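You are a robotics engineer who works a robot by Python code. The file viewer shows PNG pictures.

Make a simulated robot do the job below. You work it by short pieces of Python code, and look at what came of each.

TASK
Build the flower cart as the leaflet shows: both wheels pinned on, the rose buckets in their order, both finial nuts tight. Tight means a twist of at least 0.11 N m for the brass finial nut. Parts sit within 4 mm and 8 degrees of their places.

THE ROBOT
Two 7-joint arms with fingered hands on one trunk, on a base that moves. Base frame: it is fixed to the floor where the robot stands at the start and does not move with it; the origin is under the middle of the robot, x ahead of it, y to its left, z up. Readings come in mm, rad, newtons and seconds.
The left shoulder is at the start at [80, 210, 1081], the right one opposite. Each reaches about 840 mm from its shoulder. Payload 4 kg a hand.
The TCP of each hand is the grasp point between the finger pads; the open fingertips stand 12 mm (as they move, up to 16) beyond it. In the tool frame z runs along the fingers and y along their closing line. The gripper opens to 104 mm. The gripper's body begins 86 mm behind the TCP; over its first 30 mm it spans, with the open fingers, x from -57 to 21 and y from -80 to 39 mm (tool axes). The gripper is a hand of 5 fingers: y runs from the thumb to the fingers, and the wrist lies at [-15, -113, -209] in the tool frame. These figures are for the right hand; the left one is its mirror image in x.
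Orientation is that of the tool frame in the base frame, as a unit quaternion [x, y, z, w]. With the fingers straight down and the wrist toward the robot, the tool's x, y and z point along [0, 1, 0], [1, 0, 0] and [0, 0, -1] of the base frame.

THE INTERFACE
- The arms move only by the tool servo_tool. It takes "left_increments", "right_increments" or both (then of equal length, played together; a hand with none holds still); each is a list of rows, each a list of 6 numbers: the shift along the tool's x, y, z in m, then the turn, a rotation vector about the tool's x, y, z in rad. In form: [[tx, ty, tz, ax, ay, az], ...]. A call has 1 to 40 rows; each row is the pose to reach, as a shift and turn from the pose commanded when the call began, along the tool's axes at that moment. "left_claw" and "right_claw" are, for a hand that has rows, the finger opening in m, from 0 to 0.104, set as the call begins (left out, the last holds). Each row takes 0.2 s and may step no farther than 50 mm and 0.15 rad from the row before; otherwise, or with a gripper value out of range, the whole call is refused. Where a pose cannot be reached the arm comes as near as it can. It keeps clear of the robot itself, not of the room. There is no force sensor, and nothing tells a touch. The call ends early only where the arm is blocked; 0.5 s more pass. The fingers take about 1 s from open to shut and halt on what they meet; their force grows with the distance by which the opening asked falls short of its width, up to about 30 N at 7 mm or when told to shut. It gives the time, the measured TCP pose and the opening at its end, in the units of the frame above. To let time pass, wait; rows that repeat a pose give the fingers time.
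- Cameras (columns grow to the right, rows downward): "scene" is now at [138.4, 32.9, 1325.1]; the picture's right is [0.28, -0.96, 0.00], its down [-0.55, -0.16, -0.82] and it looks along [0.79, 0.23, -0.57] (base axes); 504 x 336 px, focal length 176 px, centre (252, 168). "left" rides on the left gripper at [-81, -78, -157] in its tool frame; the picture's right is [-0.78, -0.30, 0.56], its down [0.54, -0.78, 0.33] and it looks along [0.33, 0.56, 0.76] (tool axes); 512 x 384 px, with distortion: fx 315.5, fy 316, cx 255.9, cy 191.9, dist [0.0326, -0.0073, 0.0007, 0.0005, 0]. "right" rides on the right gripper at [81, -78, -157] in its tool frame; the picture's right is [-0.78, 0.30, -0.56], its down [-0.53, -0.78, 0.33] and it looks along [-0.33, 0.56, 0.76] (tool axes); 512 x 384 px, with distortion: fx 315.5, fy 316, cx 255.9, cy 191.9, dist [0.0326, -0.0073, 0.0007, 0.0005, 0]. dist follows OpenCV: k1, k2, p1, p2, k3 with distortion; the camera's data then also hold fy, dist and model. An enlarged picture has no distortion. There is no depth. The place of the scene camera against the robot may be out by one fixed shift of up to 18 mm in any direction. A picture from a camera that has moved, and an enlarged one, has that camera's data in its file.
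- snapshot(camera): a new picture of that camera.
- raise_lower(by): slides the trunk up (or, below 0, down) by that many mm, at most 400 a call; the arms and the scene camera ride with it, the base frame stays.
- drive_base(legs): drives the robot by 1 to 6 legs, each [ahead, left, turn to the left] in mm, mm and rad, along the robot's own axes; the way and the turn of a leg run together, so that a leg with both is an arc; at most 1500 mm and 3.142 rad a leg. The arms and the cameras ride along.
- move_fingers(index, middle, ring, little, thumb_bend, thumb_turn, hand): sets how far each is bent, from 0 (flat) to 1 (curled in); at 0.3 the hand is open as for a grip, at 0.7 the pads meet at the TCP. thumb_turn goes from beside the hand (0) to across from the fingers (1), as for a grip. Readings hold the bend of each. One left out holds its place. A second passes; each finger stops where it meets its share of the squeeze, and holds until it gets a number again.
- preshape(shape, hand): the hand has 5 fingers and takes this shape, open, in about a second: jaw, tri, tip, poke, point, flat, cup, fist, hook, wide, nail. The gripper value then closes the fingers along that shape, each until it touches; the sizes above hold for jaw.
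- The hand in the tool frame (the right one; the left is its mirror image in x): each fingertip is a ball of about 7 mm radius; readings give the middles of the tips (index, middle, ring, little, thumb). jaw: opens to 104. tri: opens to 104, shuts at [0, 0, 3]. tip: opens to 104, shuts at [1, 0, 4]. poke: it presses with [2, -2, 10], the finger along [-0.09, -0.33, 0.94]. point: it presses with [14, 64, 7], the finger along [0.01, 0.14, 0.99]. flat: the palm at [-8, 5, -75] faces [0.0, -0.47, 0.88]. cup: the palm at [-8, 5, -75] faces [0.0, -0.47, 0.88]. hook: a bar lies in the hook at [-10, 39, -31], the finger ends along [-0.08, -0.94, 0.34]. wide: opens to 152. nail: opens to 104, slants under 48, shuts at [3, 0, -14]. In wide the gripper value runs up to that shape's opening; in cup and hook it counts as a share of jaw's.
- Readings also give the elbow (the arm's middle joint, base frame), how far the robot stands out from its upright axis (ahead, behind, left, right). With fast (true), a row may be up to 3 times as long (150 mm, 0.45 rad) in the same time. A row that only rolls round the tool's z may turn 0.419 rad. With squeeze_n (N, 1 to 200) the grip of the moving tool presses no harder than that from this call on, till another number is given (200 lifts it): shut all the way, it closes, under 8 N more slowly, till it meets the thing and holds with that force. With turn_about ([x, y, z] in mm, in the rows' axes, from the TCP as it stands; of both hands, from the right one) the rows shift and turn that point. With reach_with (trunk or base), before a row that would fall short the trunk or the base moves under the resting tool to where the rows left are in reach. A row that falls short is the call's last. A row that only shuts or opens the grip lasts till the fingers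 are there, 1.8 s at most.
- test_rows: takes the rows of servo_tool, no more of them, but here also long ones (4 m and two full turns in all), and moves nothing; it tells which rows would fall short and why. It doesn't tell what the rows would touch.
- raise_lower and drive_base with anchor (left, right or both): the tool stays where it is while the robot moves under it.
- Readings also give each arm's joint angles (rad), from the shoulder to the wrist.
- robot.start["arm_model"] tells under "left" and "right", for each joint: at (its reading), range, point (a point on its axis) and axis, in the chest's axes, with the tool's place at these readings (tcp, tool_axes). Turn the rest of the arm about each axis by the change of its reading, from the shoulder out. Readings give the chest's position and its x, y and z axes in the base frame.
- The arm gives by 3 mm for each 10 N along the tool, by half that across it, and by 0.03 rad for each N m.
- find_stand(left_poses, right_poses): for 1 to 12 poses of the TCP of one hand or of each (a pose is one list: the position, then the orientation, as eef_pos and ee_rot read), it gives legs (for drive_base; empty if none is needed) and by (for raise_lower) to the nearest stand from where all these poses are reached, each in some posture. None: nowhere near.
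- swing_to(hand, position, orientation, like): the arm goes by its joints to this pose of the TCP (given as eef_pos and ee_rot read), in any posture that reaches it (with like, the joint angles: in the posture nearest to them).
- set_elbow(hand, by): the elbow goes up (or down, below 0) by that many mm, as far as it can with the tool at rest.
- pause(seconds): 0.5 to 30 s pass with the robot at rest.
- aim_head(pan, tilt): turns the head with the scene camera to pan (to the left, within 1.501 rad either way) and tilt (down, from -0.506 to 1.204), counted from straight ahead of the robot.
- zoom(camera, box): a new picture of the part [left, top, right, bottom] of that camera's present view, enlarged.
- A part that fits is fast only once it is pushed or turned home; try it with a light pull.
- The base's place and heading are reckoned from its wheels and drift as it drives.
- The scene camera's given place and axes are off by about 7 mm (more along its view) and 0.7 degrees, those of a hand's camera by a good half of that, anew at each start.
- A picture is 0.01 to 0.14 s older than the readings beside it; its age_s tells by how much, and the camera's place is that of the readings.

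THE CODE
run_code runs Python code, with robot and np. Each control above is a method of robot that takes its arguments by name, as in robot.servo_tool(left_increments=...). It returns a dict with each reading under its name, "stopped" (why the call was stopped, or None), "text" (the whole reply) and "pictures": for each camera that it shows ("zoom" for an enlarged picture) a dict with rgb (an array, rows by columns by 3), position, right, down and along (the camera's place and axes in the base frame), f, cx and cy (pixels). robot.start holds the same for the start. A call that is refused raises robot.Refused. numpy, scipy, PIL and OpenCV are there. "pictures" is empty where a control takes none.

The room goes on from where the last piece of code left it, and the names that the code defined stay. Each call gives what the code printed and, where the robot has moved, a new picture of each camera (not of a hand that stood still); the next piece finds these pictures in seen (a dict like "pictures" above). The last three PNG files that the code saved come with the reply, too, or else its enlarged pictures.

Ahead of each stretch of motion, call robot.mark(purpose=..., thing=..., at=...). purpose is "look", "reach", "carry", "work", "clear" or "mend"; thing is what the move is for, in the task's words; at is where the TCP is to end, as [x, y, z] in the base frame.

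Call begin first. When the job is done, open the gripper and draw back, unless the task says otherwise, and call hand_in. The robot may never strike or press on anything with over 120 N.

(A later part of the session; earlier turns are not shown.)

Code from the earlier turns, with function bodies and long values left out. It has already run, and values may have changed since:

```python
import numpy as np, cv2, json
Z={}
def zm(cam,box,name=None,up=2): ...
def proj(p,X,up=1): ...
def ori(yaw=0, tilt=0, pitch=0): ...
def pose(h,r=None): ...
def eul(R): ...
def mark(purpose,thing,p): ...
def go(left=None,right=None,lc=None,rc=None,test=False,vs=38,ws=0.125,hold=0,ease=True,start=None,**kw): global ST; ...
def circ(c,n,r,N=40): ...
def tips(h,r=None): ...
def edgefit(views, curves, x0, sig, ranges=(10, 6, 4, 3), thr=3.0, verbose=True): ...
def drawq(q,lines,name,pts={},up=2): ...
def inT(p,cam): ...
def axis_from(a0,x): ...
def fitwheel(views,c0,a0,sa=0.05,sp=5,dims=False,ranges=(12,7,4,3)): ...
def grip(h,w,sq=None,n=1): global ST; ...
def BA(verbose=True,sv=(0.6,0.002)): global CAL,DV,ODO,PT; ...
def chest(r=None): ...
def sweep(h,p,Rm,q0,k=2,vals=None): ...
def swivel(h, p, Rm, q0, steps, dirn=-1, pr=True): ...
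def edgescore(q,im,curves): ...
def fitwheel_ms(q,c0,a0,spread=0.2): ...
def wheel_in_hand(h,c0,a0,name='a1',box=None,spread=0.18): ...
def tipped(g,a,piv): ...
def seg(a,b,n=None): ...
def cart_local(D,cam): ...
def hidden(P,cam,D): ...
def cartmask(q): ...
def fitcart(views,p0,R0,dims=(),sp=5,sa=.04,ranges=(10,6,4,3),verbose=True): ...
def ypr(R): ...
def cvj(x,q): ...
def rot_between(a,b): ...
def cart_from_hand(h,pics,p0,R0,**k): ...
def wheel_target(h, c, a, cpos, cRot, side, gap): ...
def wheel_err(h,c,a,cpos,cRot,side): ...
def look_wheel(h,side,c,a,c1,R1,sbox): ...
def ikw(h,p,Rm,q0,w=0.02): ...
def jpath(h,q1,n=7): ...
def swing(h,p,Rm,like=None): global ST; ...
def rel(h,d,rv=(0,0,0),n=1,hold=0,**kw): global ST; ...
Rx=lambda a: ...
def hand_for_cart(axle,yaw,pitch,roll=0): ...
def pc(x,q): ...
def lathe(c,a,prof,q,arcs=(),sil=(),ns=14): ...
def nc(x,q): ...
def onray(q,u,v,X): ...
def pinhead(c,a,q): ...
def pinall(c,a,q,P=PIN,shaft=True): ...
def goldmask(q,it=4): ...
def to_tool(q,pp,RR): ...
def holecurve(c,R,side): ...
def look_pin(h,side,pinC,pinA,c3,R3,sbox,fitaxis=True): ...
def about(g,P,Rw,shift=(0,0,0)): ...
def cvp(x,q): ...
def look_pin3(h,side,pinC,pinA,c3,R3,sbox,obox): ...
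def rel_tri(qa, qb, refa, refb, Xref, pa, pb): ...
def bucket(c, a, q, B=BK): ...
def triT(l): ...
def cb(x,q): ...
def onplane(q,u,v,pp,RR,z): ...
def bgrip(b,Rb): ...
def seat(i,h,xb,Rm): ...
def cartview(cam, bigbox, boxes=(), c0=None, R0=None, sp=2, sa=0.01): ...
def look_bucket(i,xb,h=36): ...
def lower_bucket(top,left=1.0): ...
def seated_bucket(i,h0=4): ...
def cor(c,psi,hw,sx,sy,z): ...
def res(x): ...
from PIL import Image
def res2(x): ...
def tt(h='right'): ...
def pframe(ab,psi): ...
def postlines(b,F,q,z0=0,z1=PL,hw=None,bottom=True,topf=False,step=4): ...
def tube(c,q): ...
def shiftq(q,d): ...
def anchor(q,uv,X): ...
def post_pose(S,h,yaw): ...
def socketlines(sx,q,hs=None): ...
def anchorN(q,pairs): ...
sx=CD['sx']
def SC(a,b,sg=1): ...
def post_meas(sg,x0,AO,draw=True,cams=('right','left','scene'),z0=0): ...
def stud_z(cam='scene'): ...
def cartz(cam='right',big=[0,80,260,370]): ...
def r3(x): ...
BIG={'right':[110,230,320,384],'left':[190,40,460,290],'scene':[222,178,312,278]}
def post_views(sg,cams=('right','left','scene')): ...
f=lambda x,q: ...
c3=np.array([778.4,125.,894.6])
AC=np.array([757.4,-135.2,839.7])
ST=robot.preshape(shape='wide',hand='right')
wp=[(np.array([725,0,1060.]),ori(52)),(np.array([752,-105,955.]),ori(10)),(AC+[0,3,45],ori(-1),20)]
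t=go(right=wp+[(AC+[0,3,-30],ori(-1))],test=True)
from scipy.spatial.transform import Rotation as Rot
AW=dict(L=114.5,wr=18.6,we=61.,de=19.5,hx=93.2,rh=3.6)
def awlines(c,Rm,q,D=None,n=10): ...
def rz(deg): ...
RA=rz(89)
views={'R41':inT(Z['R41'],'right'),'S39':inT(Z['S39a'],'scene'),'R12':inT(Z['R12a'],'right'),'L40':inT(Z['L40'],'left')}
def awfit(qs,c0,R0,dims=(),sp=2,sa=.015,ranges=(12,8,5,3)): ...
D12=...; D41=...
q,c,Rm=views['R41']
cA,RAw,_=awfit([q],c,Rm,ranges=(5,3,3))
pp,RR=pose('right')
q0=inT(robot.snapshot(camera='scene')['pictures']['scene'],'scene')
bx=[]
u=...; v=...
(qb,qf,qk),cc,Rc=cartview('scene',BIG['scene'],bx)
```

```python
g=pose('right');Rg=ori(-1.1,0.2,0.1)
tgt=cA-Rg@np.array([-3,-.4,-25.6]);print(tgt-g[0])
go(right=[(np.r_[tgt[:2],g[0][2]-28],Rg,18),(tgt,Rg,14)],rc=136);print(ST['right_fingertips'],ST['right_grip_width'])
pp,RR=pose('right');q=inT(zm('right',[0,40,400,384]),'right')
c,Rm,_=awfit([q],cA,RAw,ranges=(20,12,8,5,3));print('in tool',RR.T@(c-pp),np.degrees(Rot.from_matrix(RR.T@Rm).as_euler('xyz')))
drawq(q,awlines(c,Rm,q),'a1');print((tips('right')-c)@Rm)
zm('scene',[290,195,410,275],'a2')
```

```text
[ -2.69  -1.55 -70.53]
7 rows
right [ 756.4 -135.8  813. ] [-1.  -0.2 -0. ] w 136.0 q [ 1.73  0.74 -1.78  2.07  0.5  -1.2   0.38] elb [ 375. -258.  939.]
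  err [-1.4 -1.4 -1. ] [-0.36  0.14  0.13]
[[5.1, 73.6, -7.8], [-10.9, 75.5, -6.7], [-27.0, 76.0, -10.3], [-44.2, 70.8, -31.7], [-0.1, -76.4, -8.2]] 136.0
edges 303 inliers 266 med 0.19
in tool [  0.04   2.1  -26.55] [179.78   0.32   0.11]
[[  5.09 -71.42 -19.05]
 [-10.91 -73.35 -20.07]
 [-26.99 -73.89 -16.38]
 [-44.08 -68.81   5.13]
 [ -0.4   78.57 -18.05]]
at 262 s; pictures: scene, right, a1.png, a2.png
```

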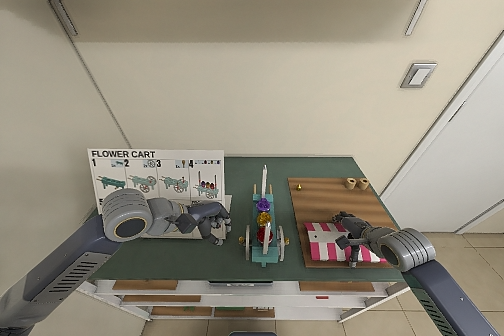

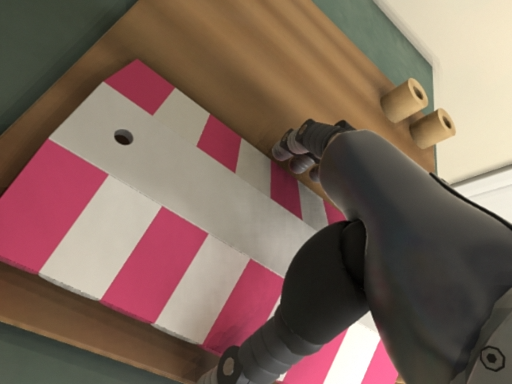

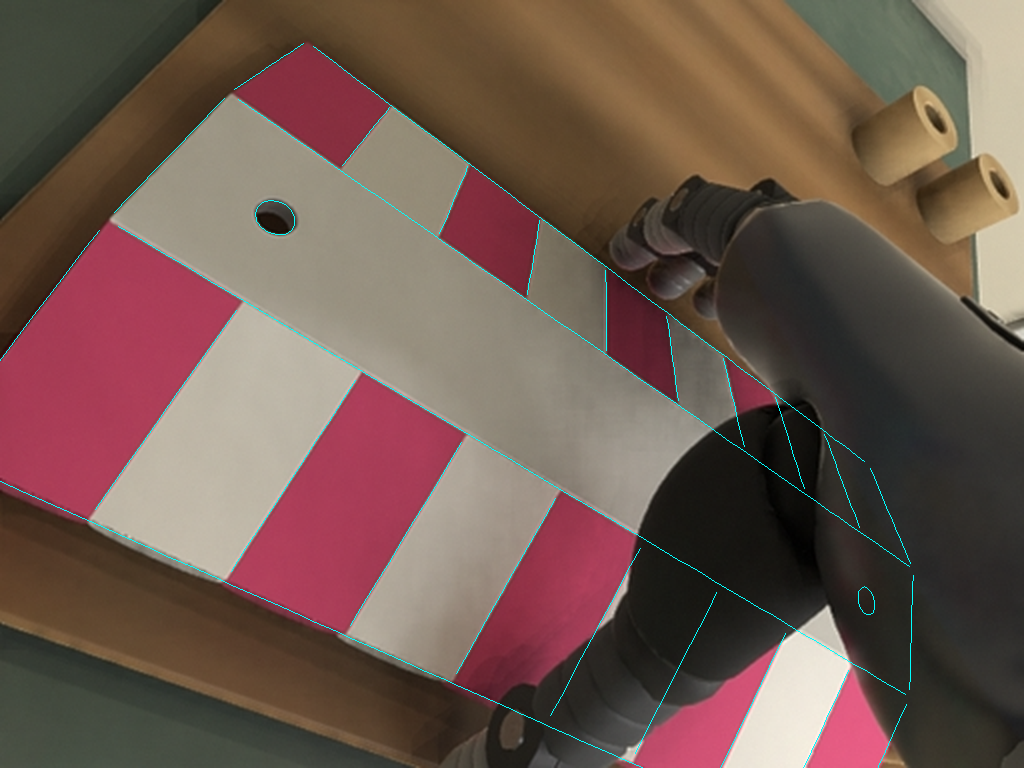

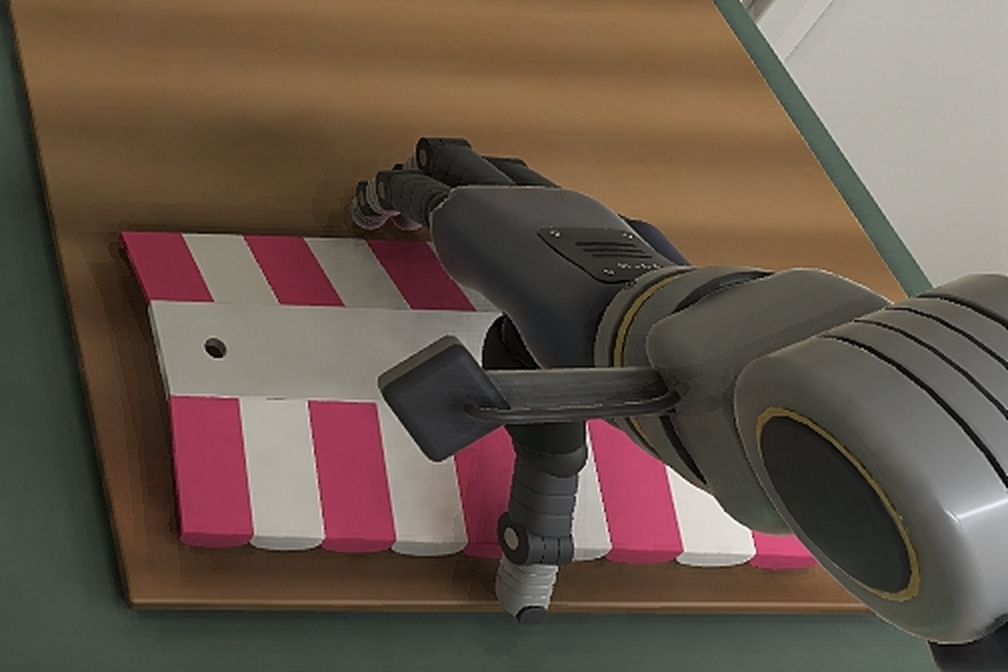

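```python
g=pose('right');d=g[1]@np.array([1.,2.6,0])
go(right=[(g[0]+d,g[1])],ease=False,rc=0,squeeze_n=10,hold=7);print(ST['right_fingertips'],ST['right_grip_width'])
def aw_in_hand(c0,R0,draw='a1',rg=(20,12,8,5,3)):
    pp,RR=pose('right');q=inT(zm('right',[0,40,400,384]),'right')
    c,Rm,_=awfit([q],pp+RR@c0,RR@R0,ranges=rg);cT_,RT_=RR.T@(c-pp),RR.T@Rm
    print('in tool',cT_,np.degrees(Rot.from_matrix(RT_).as_euler('xyz')))
    if draw:drawq(q,awlines(c,Rm,q),draw)
    print('tips',np.round((tips('right')-c)@Rm,1).tolist());return cT_,RT_
aT,aR=aw_in_hand(RR.T@(c-pp)-[1,2.6,0],RR.T@Rm)
zm('scene',[290,195,410,275],'a2')
```

```text
1 rows
right [ 761.2 -132.8  816.6] [-0.8 -0.3  1.2] w 119.5 q [ 1.72  0.73 -1.78  2.07  0.5  -1.19  0.38] elb [ 374. -257.  936.]
  err [2.1 2.  3.6] [-0.17 -1.2   0.16]
[[7.0, 64.3, 0.2], [-11.3, 64.0, 1.6], [-27.9, 65.0, -2.1], [-42.8, 53.1, -16.6], [-0.3, -70.9, -5.3]] 119.5
edges 305 inliers 265 med 0.19
in tool [ -3.3   -2.82 -22.08] [-178.97    0.38    0.67]
tips [[10.9, -67.4, -21.1], [-7.4, -67.3, -22.4], [-23.9, -68.5, -18.6], [-38.9, -56.5, -4.2], [2.1, 67.8, -18.0]]
at 264 s; pictures: scene, right, a1.png, a2.png
```

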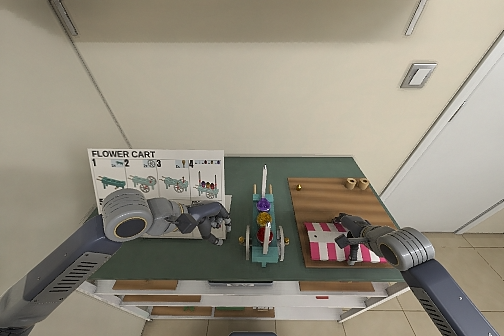

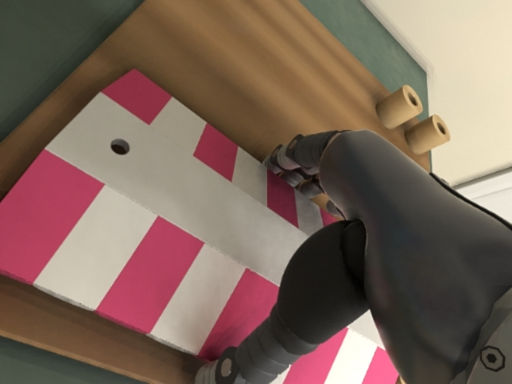

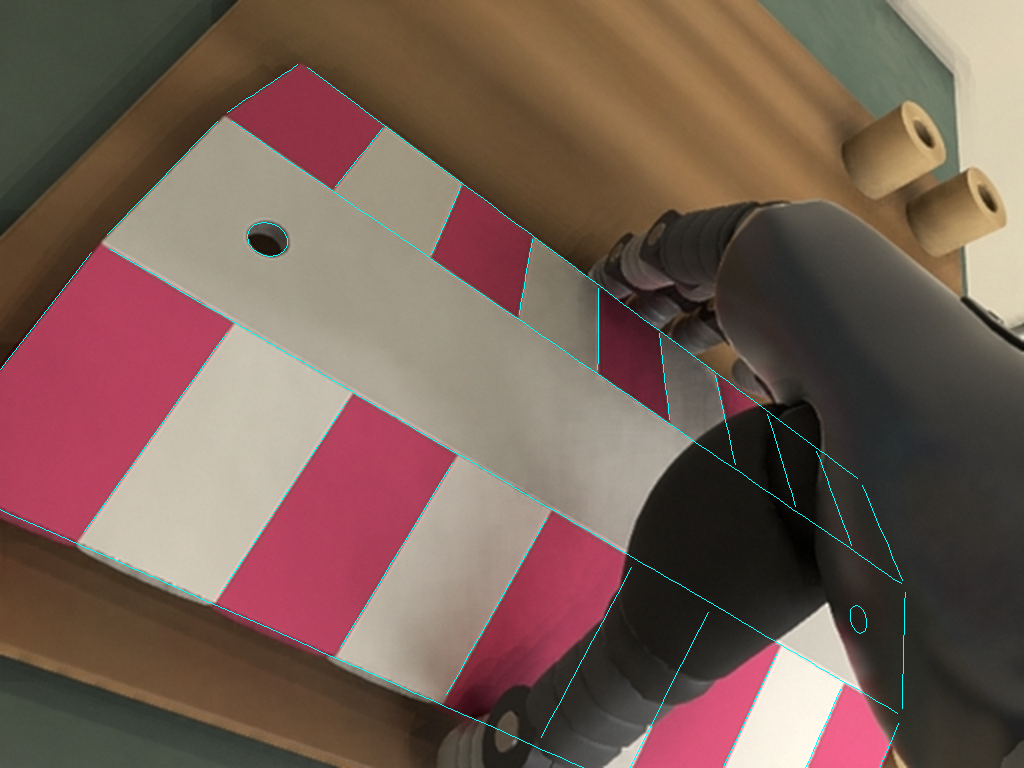

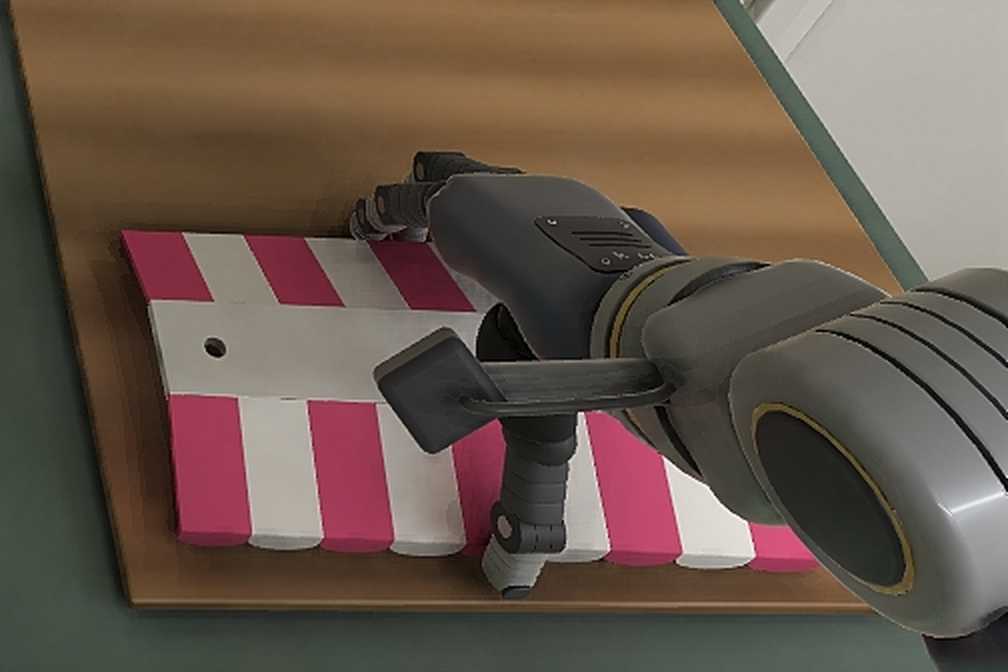

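```python
def srv(h,rows,claw=None,**kw):
    global ST
    a={h+'_increments':[[r[0]/1e3,r[1]/1e3,r[2]/1e3,*np.radians(r[3:6])] for r in rows]}
    a[h+'_increments']=[[float(v) for v in r] for r in a[h+'_increments']]
    if claw is not None:a[h+'_claw']=claw/1e3
    ST=getattr(robot,'servo_tool')(**a,**kw)
    p,Rm=pose(h);print(h,np.round(p,1),np.round(eul(Rm),1),'w',ST[h+'_grip_width'],'stopped',ST['stopped']);return ST
mark('mend','awning',pose('right')[0])
srv('right',[[-1.,0,-1.5,-1.3,0,0]]*3,claw=129)
aT,aR=aw_in_hand(np.array([-1,-.5,-25.]),aR)
```

```text
right [ 760.1 -134.2  815.4] [-1.  -0.2  1.4] w 130.0 stopped None
edges 300 inliers 265 med 0.17
in tool [ -1.8   -2.68 -23.75] [-178.83    0.28    0.62]
tips [[7.8, -74.6, -17.2], [-8.0, -75.0, -18.7], [-26.0, -74.4, -15.0], [-39.6, -67.5, 2.0], [1.2, 68.7, -20.0]]
at 265 s; pictures: scene, right, a1.png
```

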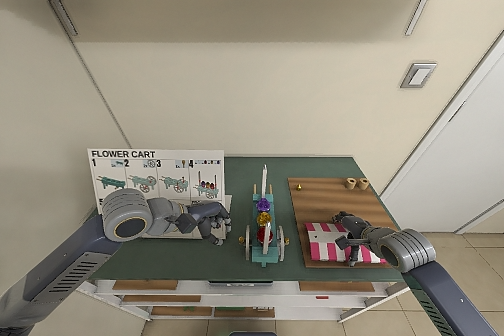

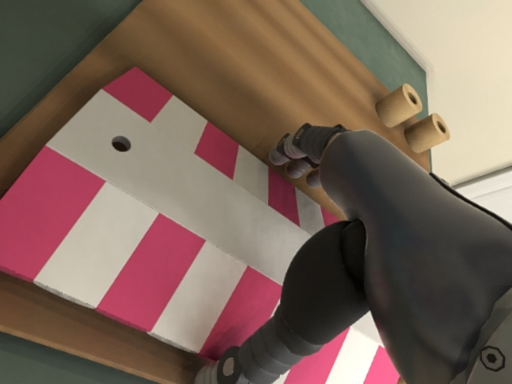

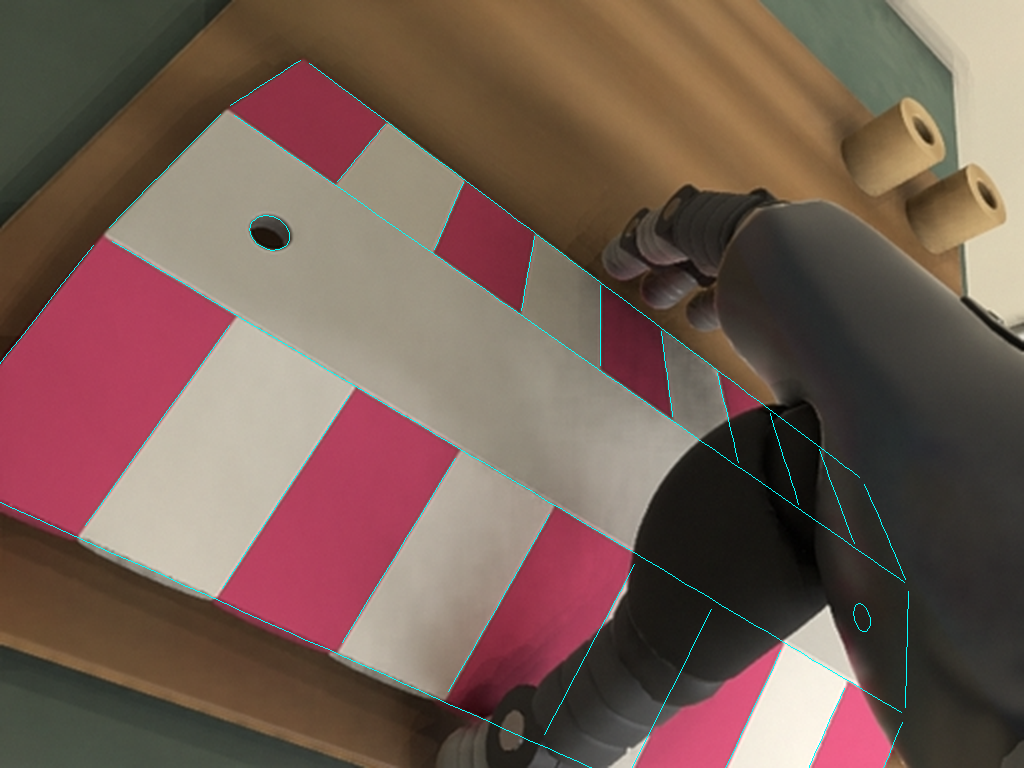

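```python
srv('right',[[0,-3,1.1,0,0,0]],claw=0,squeeze_n=10) if False else srv('right',[[0,-3,1.1,0,0,0]]*2)
grip('right',0,10)
aT,aR=aw_in_hand(aT+[0,3,-1],aR)
print(pose('right')[0],eul(pose('right')[1]))
```

```text
right [ 756.6 -134.2  813.7] [-0.9 -0.1  1.3] w 130.1 stopped None
right w 118.9 tips [[6.2, 65.8, -2.0], [-11.6, 65.9, 0.7], [0.3, -66.1, -1.8]] 
edges 295 inliers 267 med 0.2
in tool [ -2.04   2.38 -25.98] [-178.89    0.16    1.63]
tips [[10.0, -63.6, -22.8], [-7.8, -64.3, -25.4], [-24.4, -65.0, -22.3], [-39.4, -58.3, -4.7], [0.3, 68.0, -25.5]]
[ 756.96 -134.27  814.2 ] [-0.88 -0.09  1.3 ]
at 267 s; pictures: scene, right, a1.png
```

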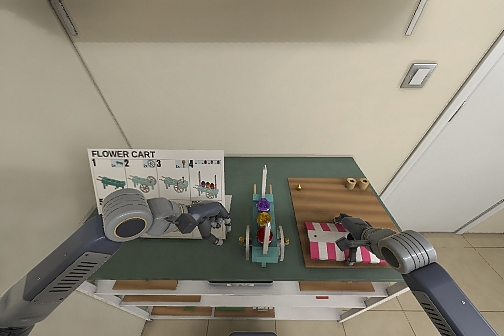

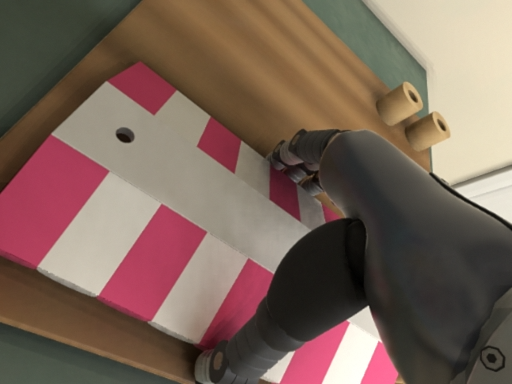

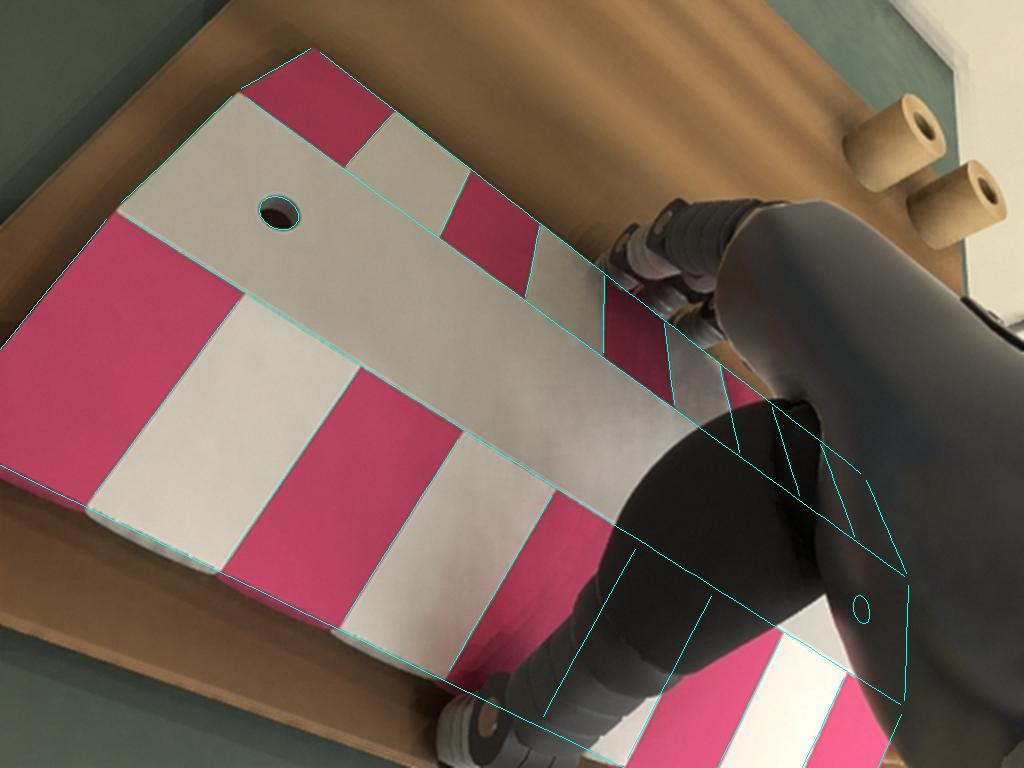

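```python
qL=np.array(ST['left_joint angles'])
for dz in(0,100,150):
    print('trunk +',dz)
    q=ikw('left',np.array([690,235,975.-dz]),ori(10,-60),qL);ikw('left',np.array([685,127,950.-dz]),ori(5,-72),q)
    for X_ in(872,685):
        q=np.array([0.5,1.3,-1.05,1.7,1.4,-1.5,0.])
        for yw in(60,100,140,170):q=ikw('right',np.array([X_,125,1046.-dz]),ori(yw),q)
        q=np.array([0.5,1.3,-1.05,1.7,1.4,-1.5,0.])
        for yw in(20,-20):q=ikw('right',np.array([X_,125,1046.-dz]),ori(yw),q)
```

```text
trunk + 0
left q [ 1.87  0.91 -2.07  2.45  0.85 -0.65  1.18] e 0.1 0.0 elb [324. 586. 983.] wr [ 546.  401. 1067.]
left q [ 1.87  0.57 -2.48  2.27  0.47 -0.48  1.26] e 0.0 0.0 elb [349. 523. 915.] wr [ 554.  320. 1000.]
right q [ 0.43  1.41 -1.01  1.43  1.39 -1.46 -0.13] e 0.0 0.0 elb [ 684. -194. 1100.] wr [ 828.   19. 1255.]
right q [ 0.27  1.44 -0.9   1.04  1.65 -1.72 -0.94] e 0.0 0.0 elb [ 703. -149. 1107.] wr [ 906.   16. 1255.]
right q [ 0.04  1.65 -1.21  0.52  1.95 -2.01 -1.74] e 0.1 0.0 elb [ 720.  -86. 1176.] wr [ 968.   63. 1255.]
right q [-0.14  1.91 -2.41  0.44  2.86 -2.01 -2.42] e 9.6 0.08 elb [ 697.  -30. 1273.] wr [ 963.  111. 1258.]
right q [ 0.37  1.44 -1.08  1.62  0.98 -1.6   0.72] e 0.0 0.0 elb [ 692. -179. 1110.] wr [ 770.   72. 1255.]
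right q [ 0.16  1.5  -1.14  1.51  0.76 -1.97  1.38] e 0.0 0.0 elb [ 714. -119. 1130.] wr [ 760.  150. 1255.]
right q [ 0.57  1.35 -0.97  2.14  1.41 -1.61  0.41] e 0.0 0.0 elb [ 659. -227. 1084.] wr [ 641.   19. 1255.]
right q [ 0.48  1.25 -0.89  1.88  1.71 -1.71 -0.38] e 0.0 0.0 elb [ 665. -199. 1053.] wr [ 719.   16. 1255.]
right q [ 0.28  1.29 -0.87  1.58  1.91 -1.98 -0.98] e 0.0 0.0 elb [ 691. -149. 1062.] wr [ 782.   63. 1255.]
right q [ 0.24  1.54 -1.18  1.42  2.18 -2.01 -1.51] e 0.0 0.0 elb [ 709. -143. 1142.] wr [ 799.  120. 1255.]
right q [ 0.33  1.45 -1.02  2.22  1.12 -1.98  1.27] e 0.0 0.0 elb [ 698. -167. 1114.] wr [ 583.   72. 1255.]
right q [ 0.17  1.9  -1.35  2.05  1.45 -2.01  2.16] e 0.0 0.0 elb [ 699. -123. 1253.] wr [ 573.  150. 1255.]
trunk + 100
left q [ 1.87  0.97 -2.43  2.2   0.53 -0.23  1.29] e 0.1 0.0 elb [ 324.  600. 1004.] wr [546. 401. 967.]
left q [ 1.69  0.68 -2.57  1.97 -0.46 -0.11  2.21] e 1.0 0.01 elb [376. 559. 937.] wr [557. 321. 902.]
right q [ 0.49  1.2  -1.14  1.49  1.25 -1.3  -0.19] e 0.0 0.0 elb [ 659. -201. 1041.] wr [ 828.   19. 1155.]
right q [ 0.32  1.25 -1.02  1.1   1.58 -1.57 -1.04] e 0.0 0.0 elb [ 684. -160. 1054.] wr [ 906.   16. 1155.]
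right q [ 0.05  1.4  -1.03  0.6   1.66 -1.93 -1.8 ] e 0.0 0.0 elb [ 714.  -87. 1099.] wr [ 969.   63. 1155.]
right q [-0.2   1.65 -2.29  0.25  2.66 -2.01 -2.5 ] e 1.3 0.01 elb [ 715.  -12. 1196.] wr [ 983.  119. 1156.]
right q [ 0.41  1.17 -1.2   1.67  0.75 -1.47  0.7 ] e 0.0 0.0 elb [ 666. -183. 1036.] wr [ 770.   72. 1155.]
right q [ 0.17  1.2  -1.18  1.56  0.48 -1.87  1.37] e 0.0 0.0 elb [ 691. -120. 1043.] wr [ 760.  150. 1155.]
right q [ 0.71  1.04 -1.3   2.21  1.07 -1.46  0.28] e 0.0 0.0 elb [ 607. -238. 1003.] wr [ 641.   19. 1155.]
right q [ 0.63  1.03 -1.17  1.93  1.52 -1.55 -0.55] e 0.0 0.0 elb [ 618. -220.  998.] wr [ 719.   16. 1155.]
right q [ 0.4   1.12 -1.12  1.64  1.76 -1.82 -1.18] e 0.0 0.0 elb [ 661. -177. 1021.] wr [ 782.   63. 1155.]
right q [ 0.24  1.23 -1.18  1.47  1.85 -2.01 -1.59] e 0.0 0.0 elb [ 690. -139. 1050.] wr [ 799.  120. 1155.]
right q [ 0.41  1.01 -1.31  2.3   0.6  -1.9   1.1 ] e 0.0 0.0 elb [ 645. -175.  995.] wr [ 583.   72. 1155.]
right q [ 0.13  1.56 -1.58  2.12  1.06 -2.01  2.24] e 0.0 0.0 elb [ 717. -114. 1155.] wr [ 573.  150. 1155.]
trunk + 150
left q [ 1.87  0.92 -2.53  2.04  0.47 -0.1   1.27] e 0.2 0.0 elb [327. 594. 992.] wr [546. 402. 917.]
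left q [ 1.35  0.78 -2.57  1.8   1.56  0.36  0.36] e 0.6 0.0 elb [449. 580. 958.] wr [555. 320. 850.]
right q [ 0.51  1.1  -1.21  1.47  1.19 -1.21 -0.24] e 0.0 0.0 elb [ 644. -201. 1016.] wr [ 828.   19. 1105.]
right q [ 0.33  1.17 -1.07  1.08  1.55 -1.49 -1.11] e 0.0 0.0 elb [ 674. -161. 1033.] wr [ 906.   16. 1105.]
right q [ 0.05  1.33 -1.07  0.58  1.64 -1.85 -1.87] e 0.0 0.0 elb [ 709.  -87. 1079.] wr [ 969.   63. 1105.]
right q [-0.21  1.49 -1.72  0.16  2.07 -2.01 -2.51] e 0.4 0.0 elb [ 717.  -12. 1138.] wr [ 985.  120. 1105.]
right q [ 0.44  1.04 -1.26  1.65  0.63 -1.38  0.68] e 0.0 0.0 elb [ 647. -182. 1003.] wr [ 770.   72. 1105.]
right q [ 0.18  1.06 -1.2   1.54  0.35 -1.8   1.36] e 0.0 0.0 elb [ 672. -120. 1005.] wr [ 760.  150. 1105.]
right q [ 0.81  0.94 -1.5   2.19  0.93 -1.34  0.2 ] e 0.0 0.0 elb [ 575. -246.  980.] wr [ 641.   19. 1105.]
right q [ 0.71  0.97 -1.34  1.92  1.44 -1.44 -0.65] e 0.0 0.0 elb [ 597. -231.  985.] wr [ 719.   16. 1105.]
right q [ 0.46  1.07 -1.27  1.62  1.71 -1.71 -1.28] e 0.0 0.0 elb [ 648. -189. 1010.] wr [ 782.   63. 1105.]
right q [ 0.27  1.16 -1.29  1.45  1.78 -1.92 -1.69] e 0.0 0.0 elb [ 680. -147. 1034.] wr [ 799.  120. 1105.]
right q [ 0.54  0.84 -1.53  2.27  0.38 -1.76  1.02] e 0.0 0.0 elb [ 603. -189.  958.] wr [ 583.   72. 1105.]
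right q [ 0.15  1.35 -1.69  2.1   0.82 -2.01  2.21] e 0.1 0.0 elb [ 709. -118. 1096.] wr [ 573.  150. 1105.]
at 267 s; pictures: none, as the robot has not moved
```

```python
g=pose('right')
mark('carry','awning',c3+[0,0,111])
go(right=[(g[0]+[0,0,12],g[1],6),(g[0]+[0,0,45],g[1],16)],ease=False)
aT,aR=aw_in_hand(aT,aR)
def aw_pose(c,Rw=np.eye(3)):
    Rh=Rw@rz(180)@aR.T;return c-Rh@aT,Rh
pe,Re=aw_pose(c3+[0,0,160]);print(pe,eul(Re))
e=eul(Re)
wpR=[(np.array([757,-128,915.]),ori(10,e[1],e[2])),(np.array([760,-95,1010.]),ori(45,e[1],e[2])),(np.array([768,-20,1062.]),ori(75,e[1],e[2])),(pe+[-2,-35,36],Re),(pe+[0,0,32],Re,18),(pe,Re,10)]
wpL=[(np.array([705,245,945.]),ori(-12,-50)),(np.array([700,243,950.]),ori(0,-75))]
t=go(right=wpR+[(pe-[0,0,25],Re)],left=wpL,test=True);print(t['text'][:700])
ikw('left',wpL[-1][0],wpL[-1][1],qL)
```

```text
5 rows
right [ 756.3 -134.   859. ] [-0.9 -0.1  1.3] w 117.9 q [ 1.65  0.78 -1.63  2.15  0.59 -1.32  0.4 ] elb [ 389. -268.  946.]
  err [-0.6  0.3 -0.2] [0. 0. 0.]
edges 287 inliers 254 med 0.2
in tool [ -0.92   1.13 -23.52] [-178.83   -1.43    0.98]
tips [[8.8, -65.0, -20.0], [-9.0, -65.4, -23.1], [-24.6, -64.7, -19.9], [-40.8, -57.6, -3.2], [0.5, 67.5, -22.8]]
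[ 776.91  124.34 1031.09] [91.01  1.41  1.2 ]
21 rows: every row is in reach
left fingertips at the last pose, as now bent (base frame): [[568.0, 503.0, 948.0], [526.0, 542.0, 954.0], [518.0, 552.0, 940.0], [514.0, 560.0, 930.0], [530.0, 488.0, 948.0]]
right fingertips at the last pose, as now bent (base frame): [[633.0, 477.0, 1010.0], [648.0, 484.0, 1008.0], [663.0, 490.0, 1011.0], [681.0, 490.0, 1027.0], [692.0, 359.0, 1007.0]]
every row is in reach
left fingertips at the last pose, as now bent (base frame): [[568.0, 503.0, 948.0], [526.0, 542.0, 954.0], [518.0, 552.0, 940.0], [514.0, 560.0, 930.0], [530.0, 488.0, 948.0]]
right fingertips at the last pose, as now bent (base frame): [[633.0, 477.0, 1010.0], [648.0, 484.0, 1008.0], [663.0, 490.0, 1011.0], [681.0, 490.0, 1027.0], [692.0, 359.0, 1007.0]]
left q [ 1.87  0.94 -2.13  2.12  1.98 -0.48  0.13] e 0.1 0.0 elb [322. 592. 992.] wr [587. 449. 990.]
at 268 s; pictures: scene, right, a1.png
```

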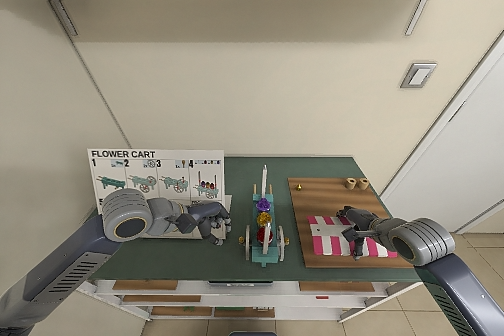

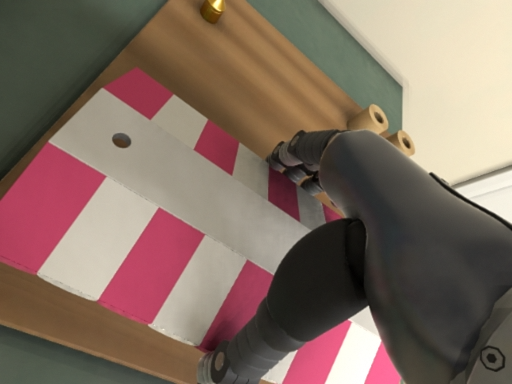

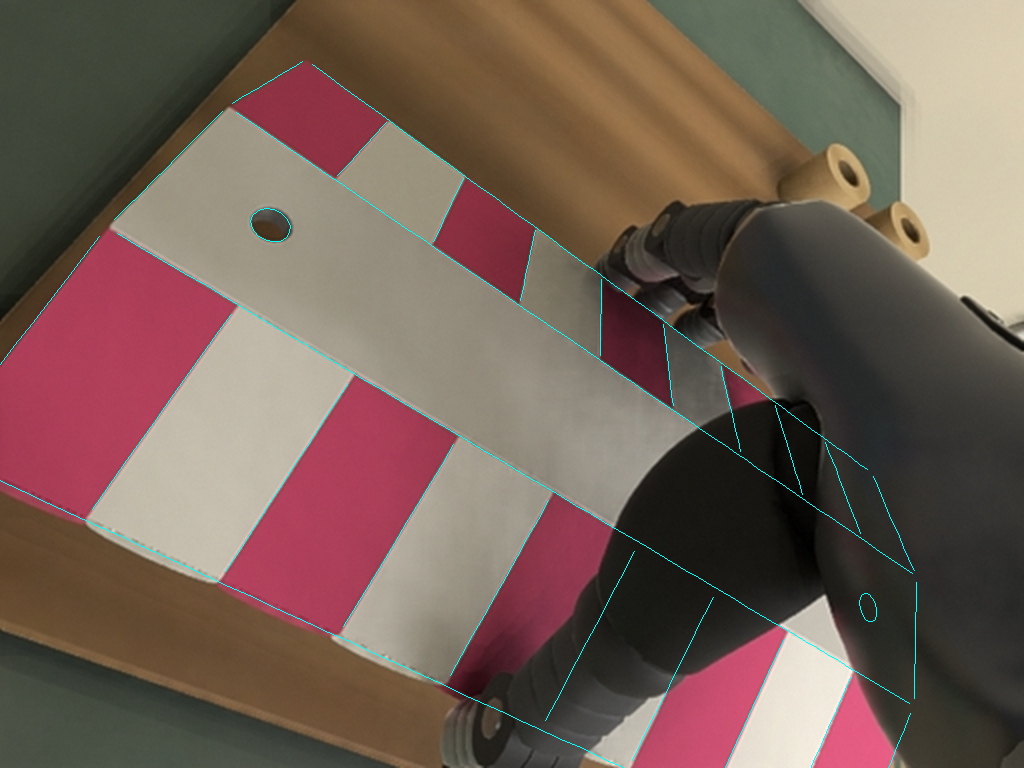

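```python
ST=robot.pause(seconds=1.2)
aT,aR=aw_in_hand(aT,aR,rg=(12,8,5,3));print(ST['right_fingertips'],ST['right_grip_width'])
zm('scene',[300,190,400,270],'a2')
```

```text
edges 289 inliers 257 med 0.23
in tool [ -0.93   1.09 -23.49] [-178.66   -1.39    0.85]
tips [[8.6, -65.1, -19.8], [-8.4, -65.4, -23.1], [-24.9, -65.4, -19.6], [-40.9, -57.5, -2.9], [0.6, 67.4, -23.0]]
[[6.2, 65.8, -2.0], [-10.9, 65.8, 0.9], [-27.3, 65.6, -3.0], [-42.8, 57.9, -20.2], [0.2, -66.8, -2.1]] 117.3
at 270 s; pictures: scene, a1.png, a2.png
```

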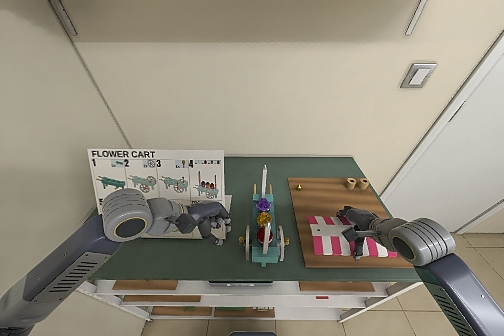

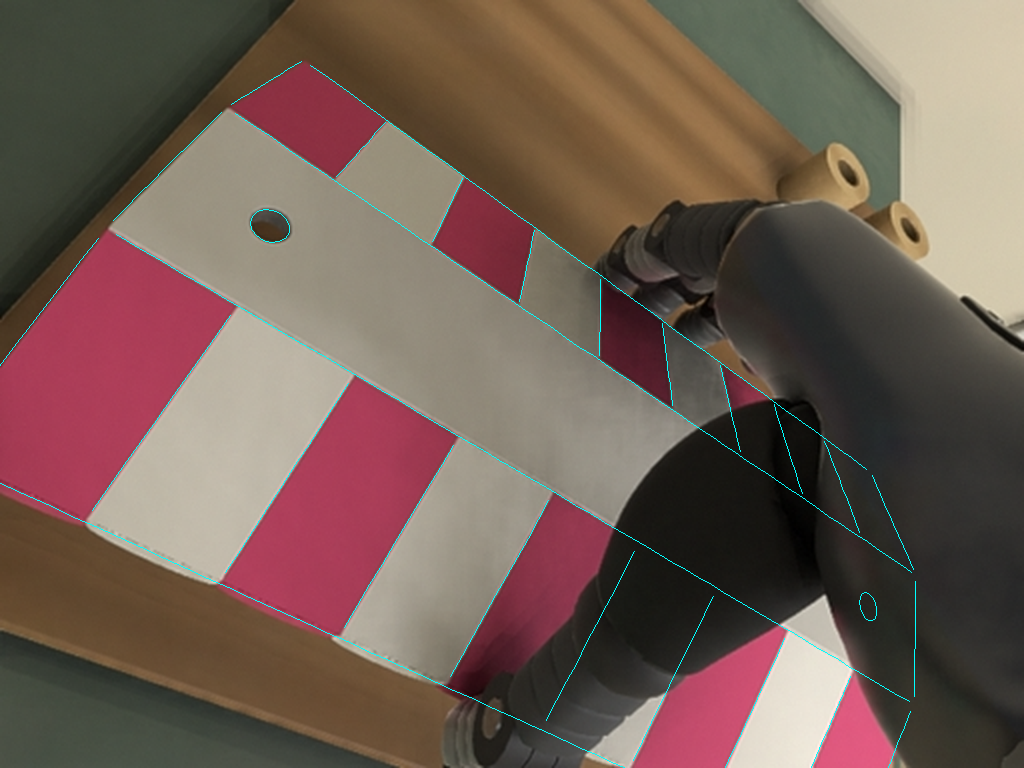

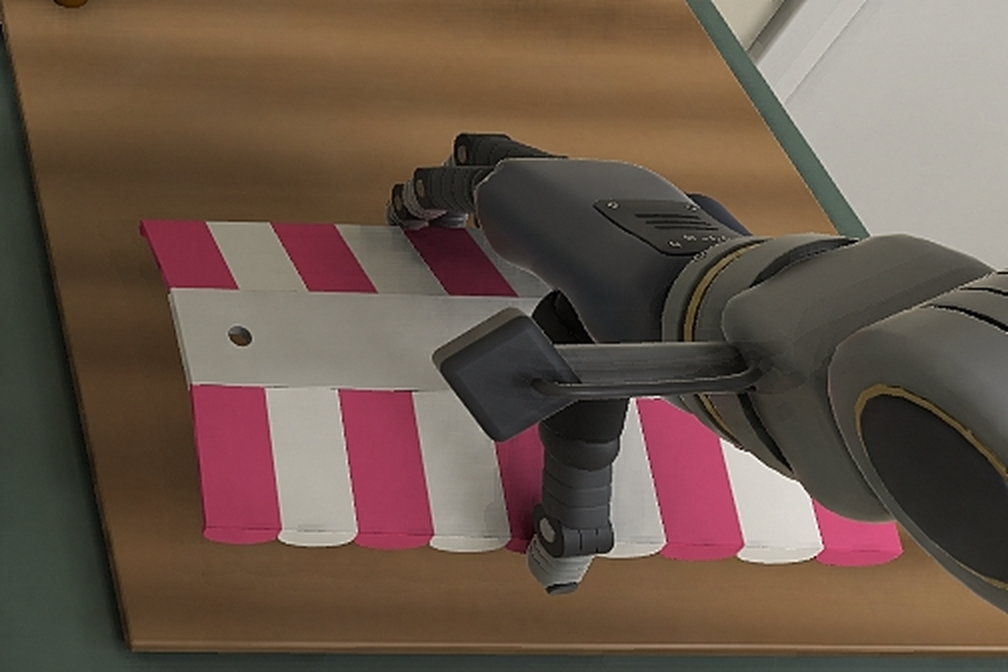

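```python
go(right=wpR[:2],left=wpL,vs=30,ws=.1)
print(ST['stopped'])
aT,aR=aw_in_hand(aT,aR,rg=(12,8,5,3),draw=None)
```

```text
12 rows
left [701.3 244.3 948.4] [  0.2 -74.8  -0.6] w 26.1 q [ 1.86  0.95 -2.13  2.13  1.98 -0.47  0.13] elb [321. 596. 992.]
right [ 759.3  -94.3 1009.4] [44.7  1.5  1.5] w 115.7 q [ 1.32  1.22 -1.06  1.95  1.58 -1.5  -0.21] elb [ 482. -332. 1048.]
  err [ 1.3  1.3 -1.6] [ 0.22  0.16 -0.37]
  err [-0.7  0.7 -0.6] [ 0.22 -0.16 -0.28]
None
edges 286 inliers 244 med 0.21
in tool [ -1.43   0.55 -22.99] [-178.4    -2.82    1.02]
tips [[10.5, -65.7, -20.1], [-7.1, -66.1, -22.4], [-24.6, -65.9, -19.3], [-40.1, -58.2, -3.2], [1.3, 67.1, -22.8]]
at 272 s; pictures: scene, right, left, 604_zoom.png
```

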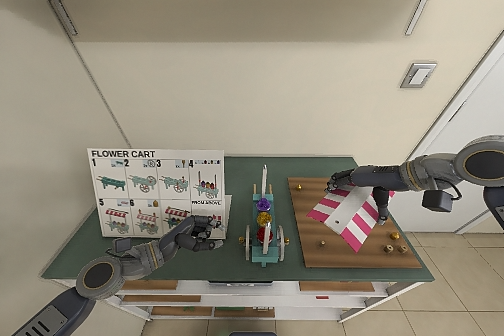

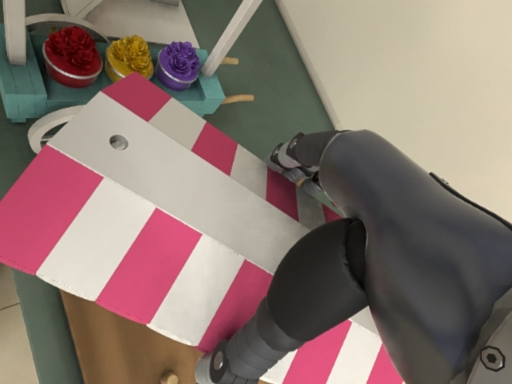

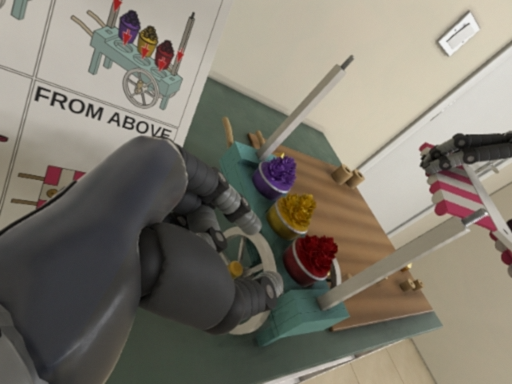

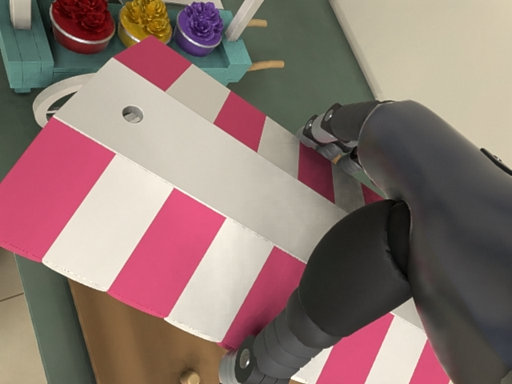

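```python
BIG['left']=[200,125,400,355]
q0=inT(seen['left'],'left');bx=[]
for sg in(-1,1):
    u,v=proj(q0,c3+[sg*sx,0,138]);u=min(u,512-36);bx.append([u-36,v-27,u+36,v+27])
BXL=bx
(LB,LF,LK),cl,Rl=cartview('left',BIG['left'],bx)
q0=inT(seen['scene'],'scene');bx=[]
for sg in(-1,1):
    u,v=proj(q0,c3+[sg*sx,0,140]);bx.append([u-18,v-12,u+18,v+12])
(SBg,SFq,SKq),cs,Rs=cartview('scene',BIG['scene'],bx)
PL=163.
def studlines(b,q,F=np.eye(3)): return postlines(b,F,q,110,PL,topf=True,bottom=False)+[circ(b+F@[0,0,PL+15],F[:,2],1.9,16)]
drawq(LF,studlines(np.array([-sx,0,-30.]),LF),'a1');drawq(LK,studlines(np.array([sx,0,-30.]),LK),'a2');drawq(SFq,studlines(np.array([-sx,0,-30.]),SFq),'t1');drawq(SKq,studlines(np.array([sx,0,-30.]),SKq),'t2')
Image.fromarray(np.vstack([np.array(Image.open('t1.png').convert('RGB')),np.array(Image.open('t2.png').convert('RGB'))])).save('a3.png')
import os;os.remove('t1.png');os.remove('t2.png')
```

```text
left cart [778.84 124.42 893.16] [-0.03 -0.13  0.24]
scene cart [778.34 124.86 894.84] [-0.11  0.07  0.33]
at 272 s; pictures: a1.png, a2.png, a3.png
```

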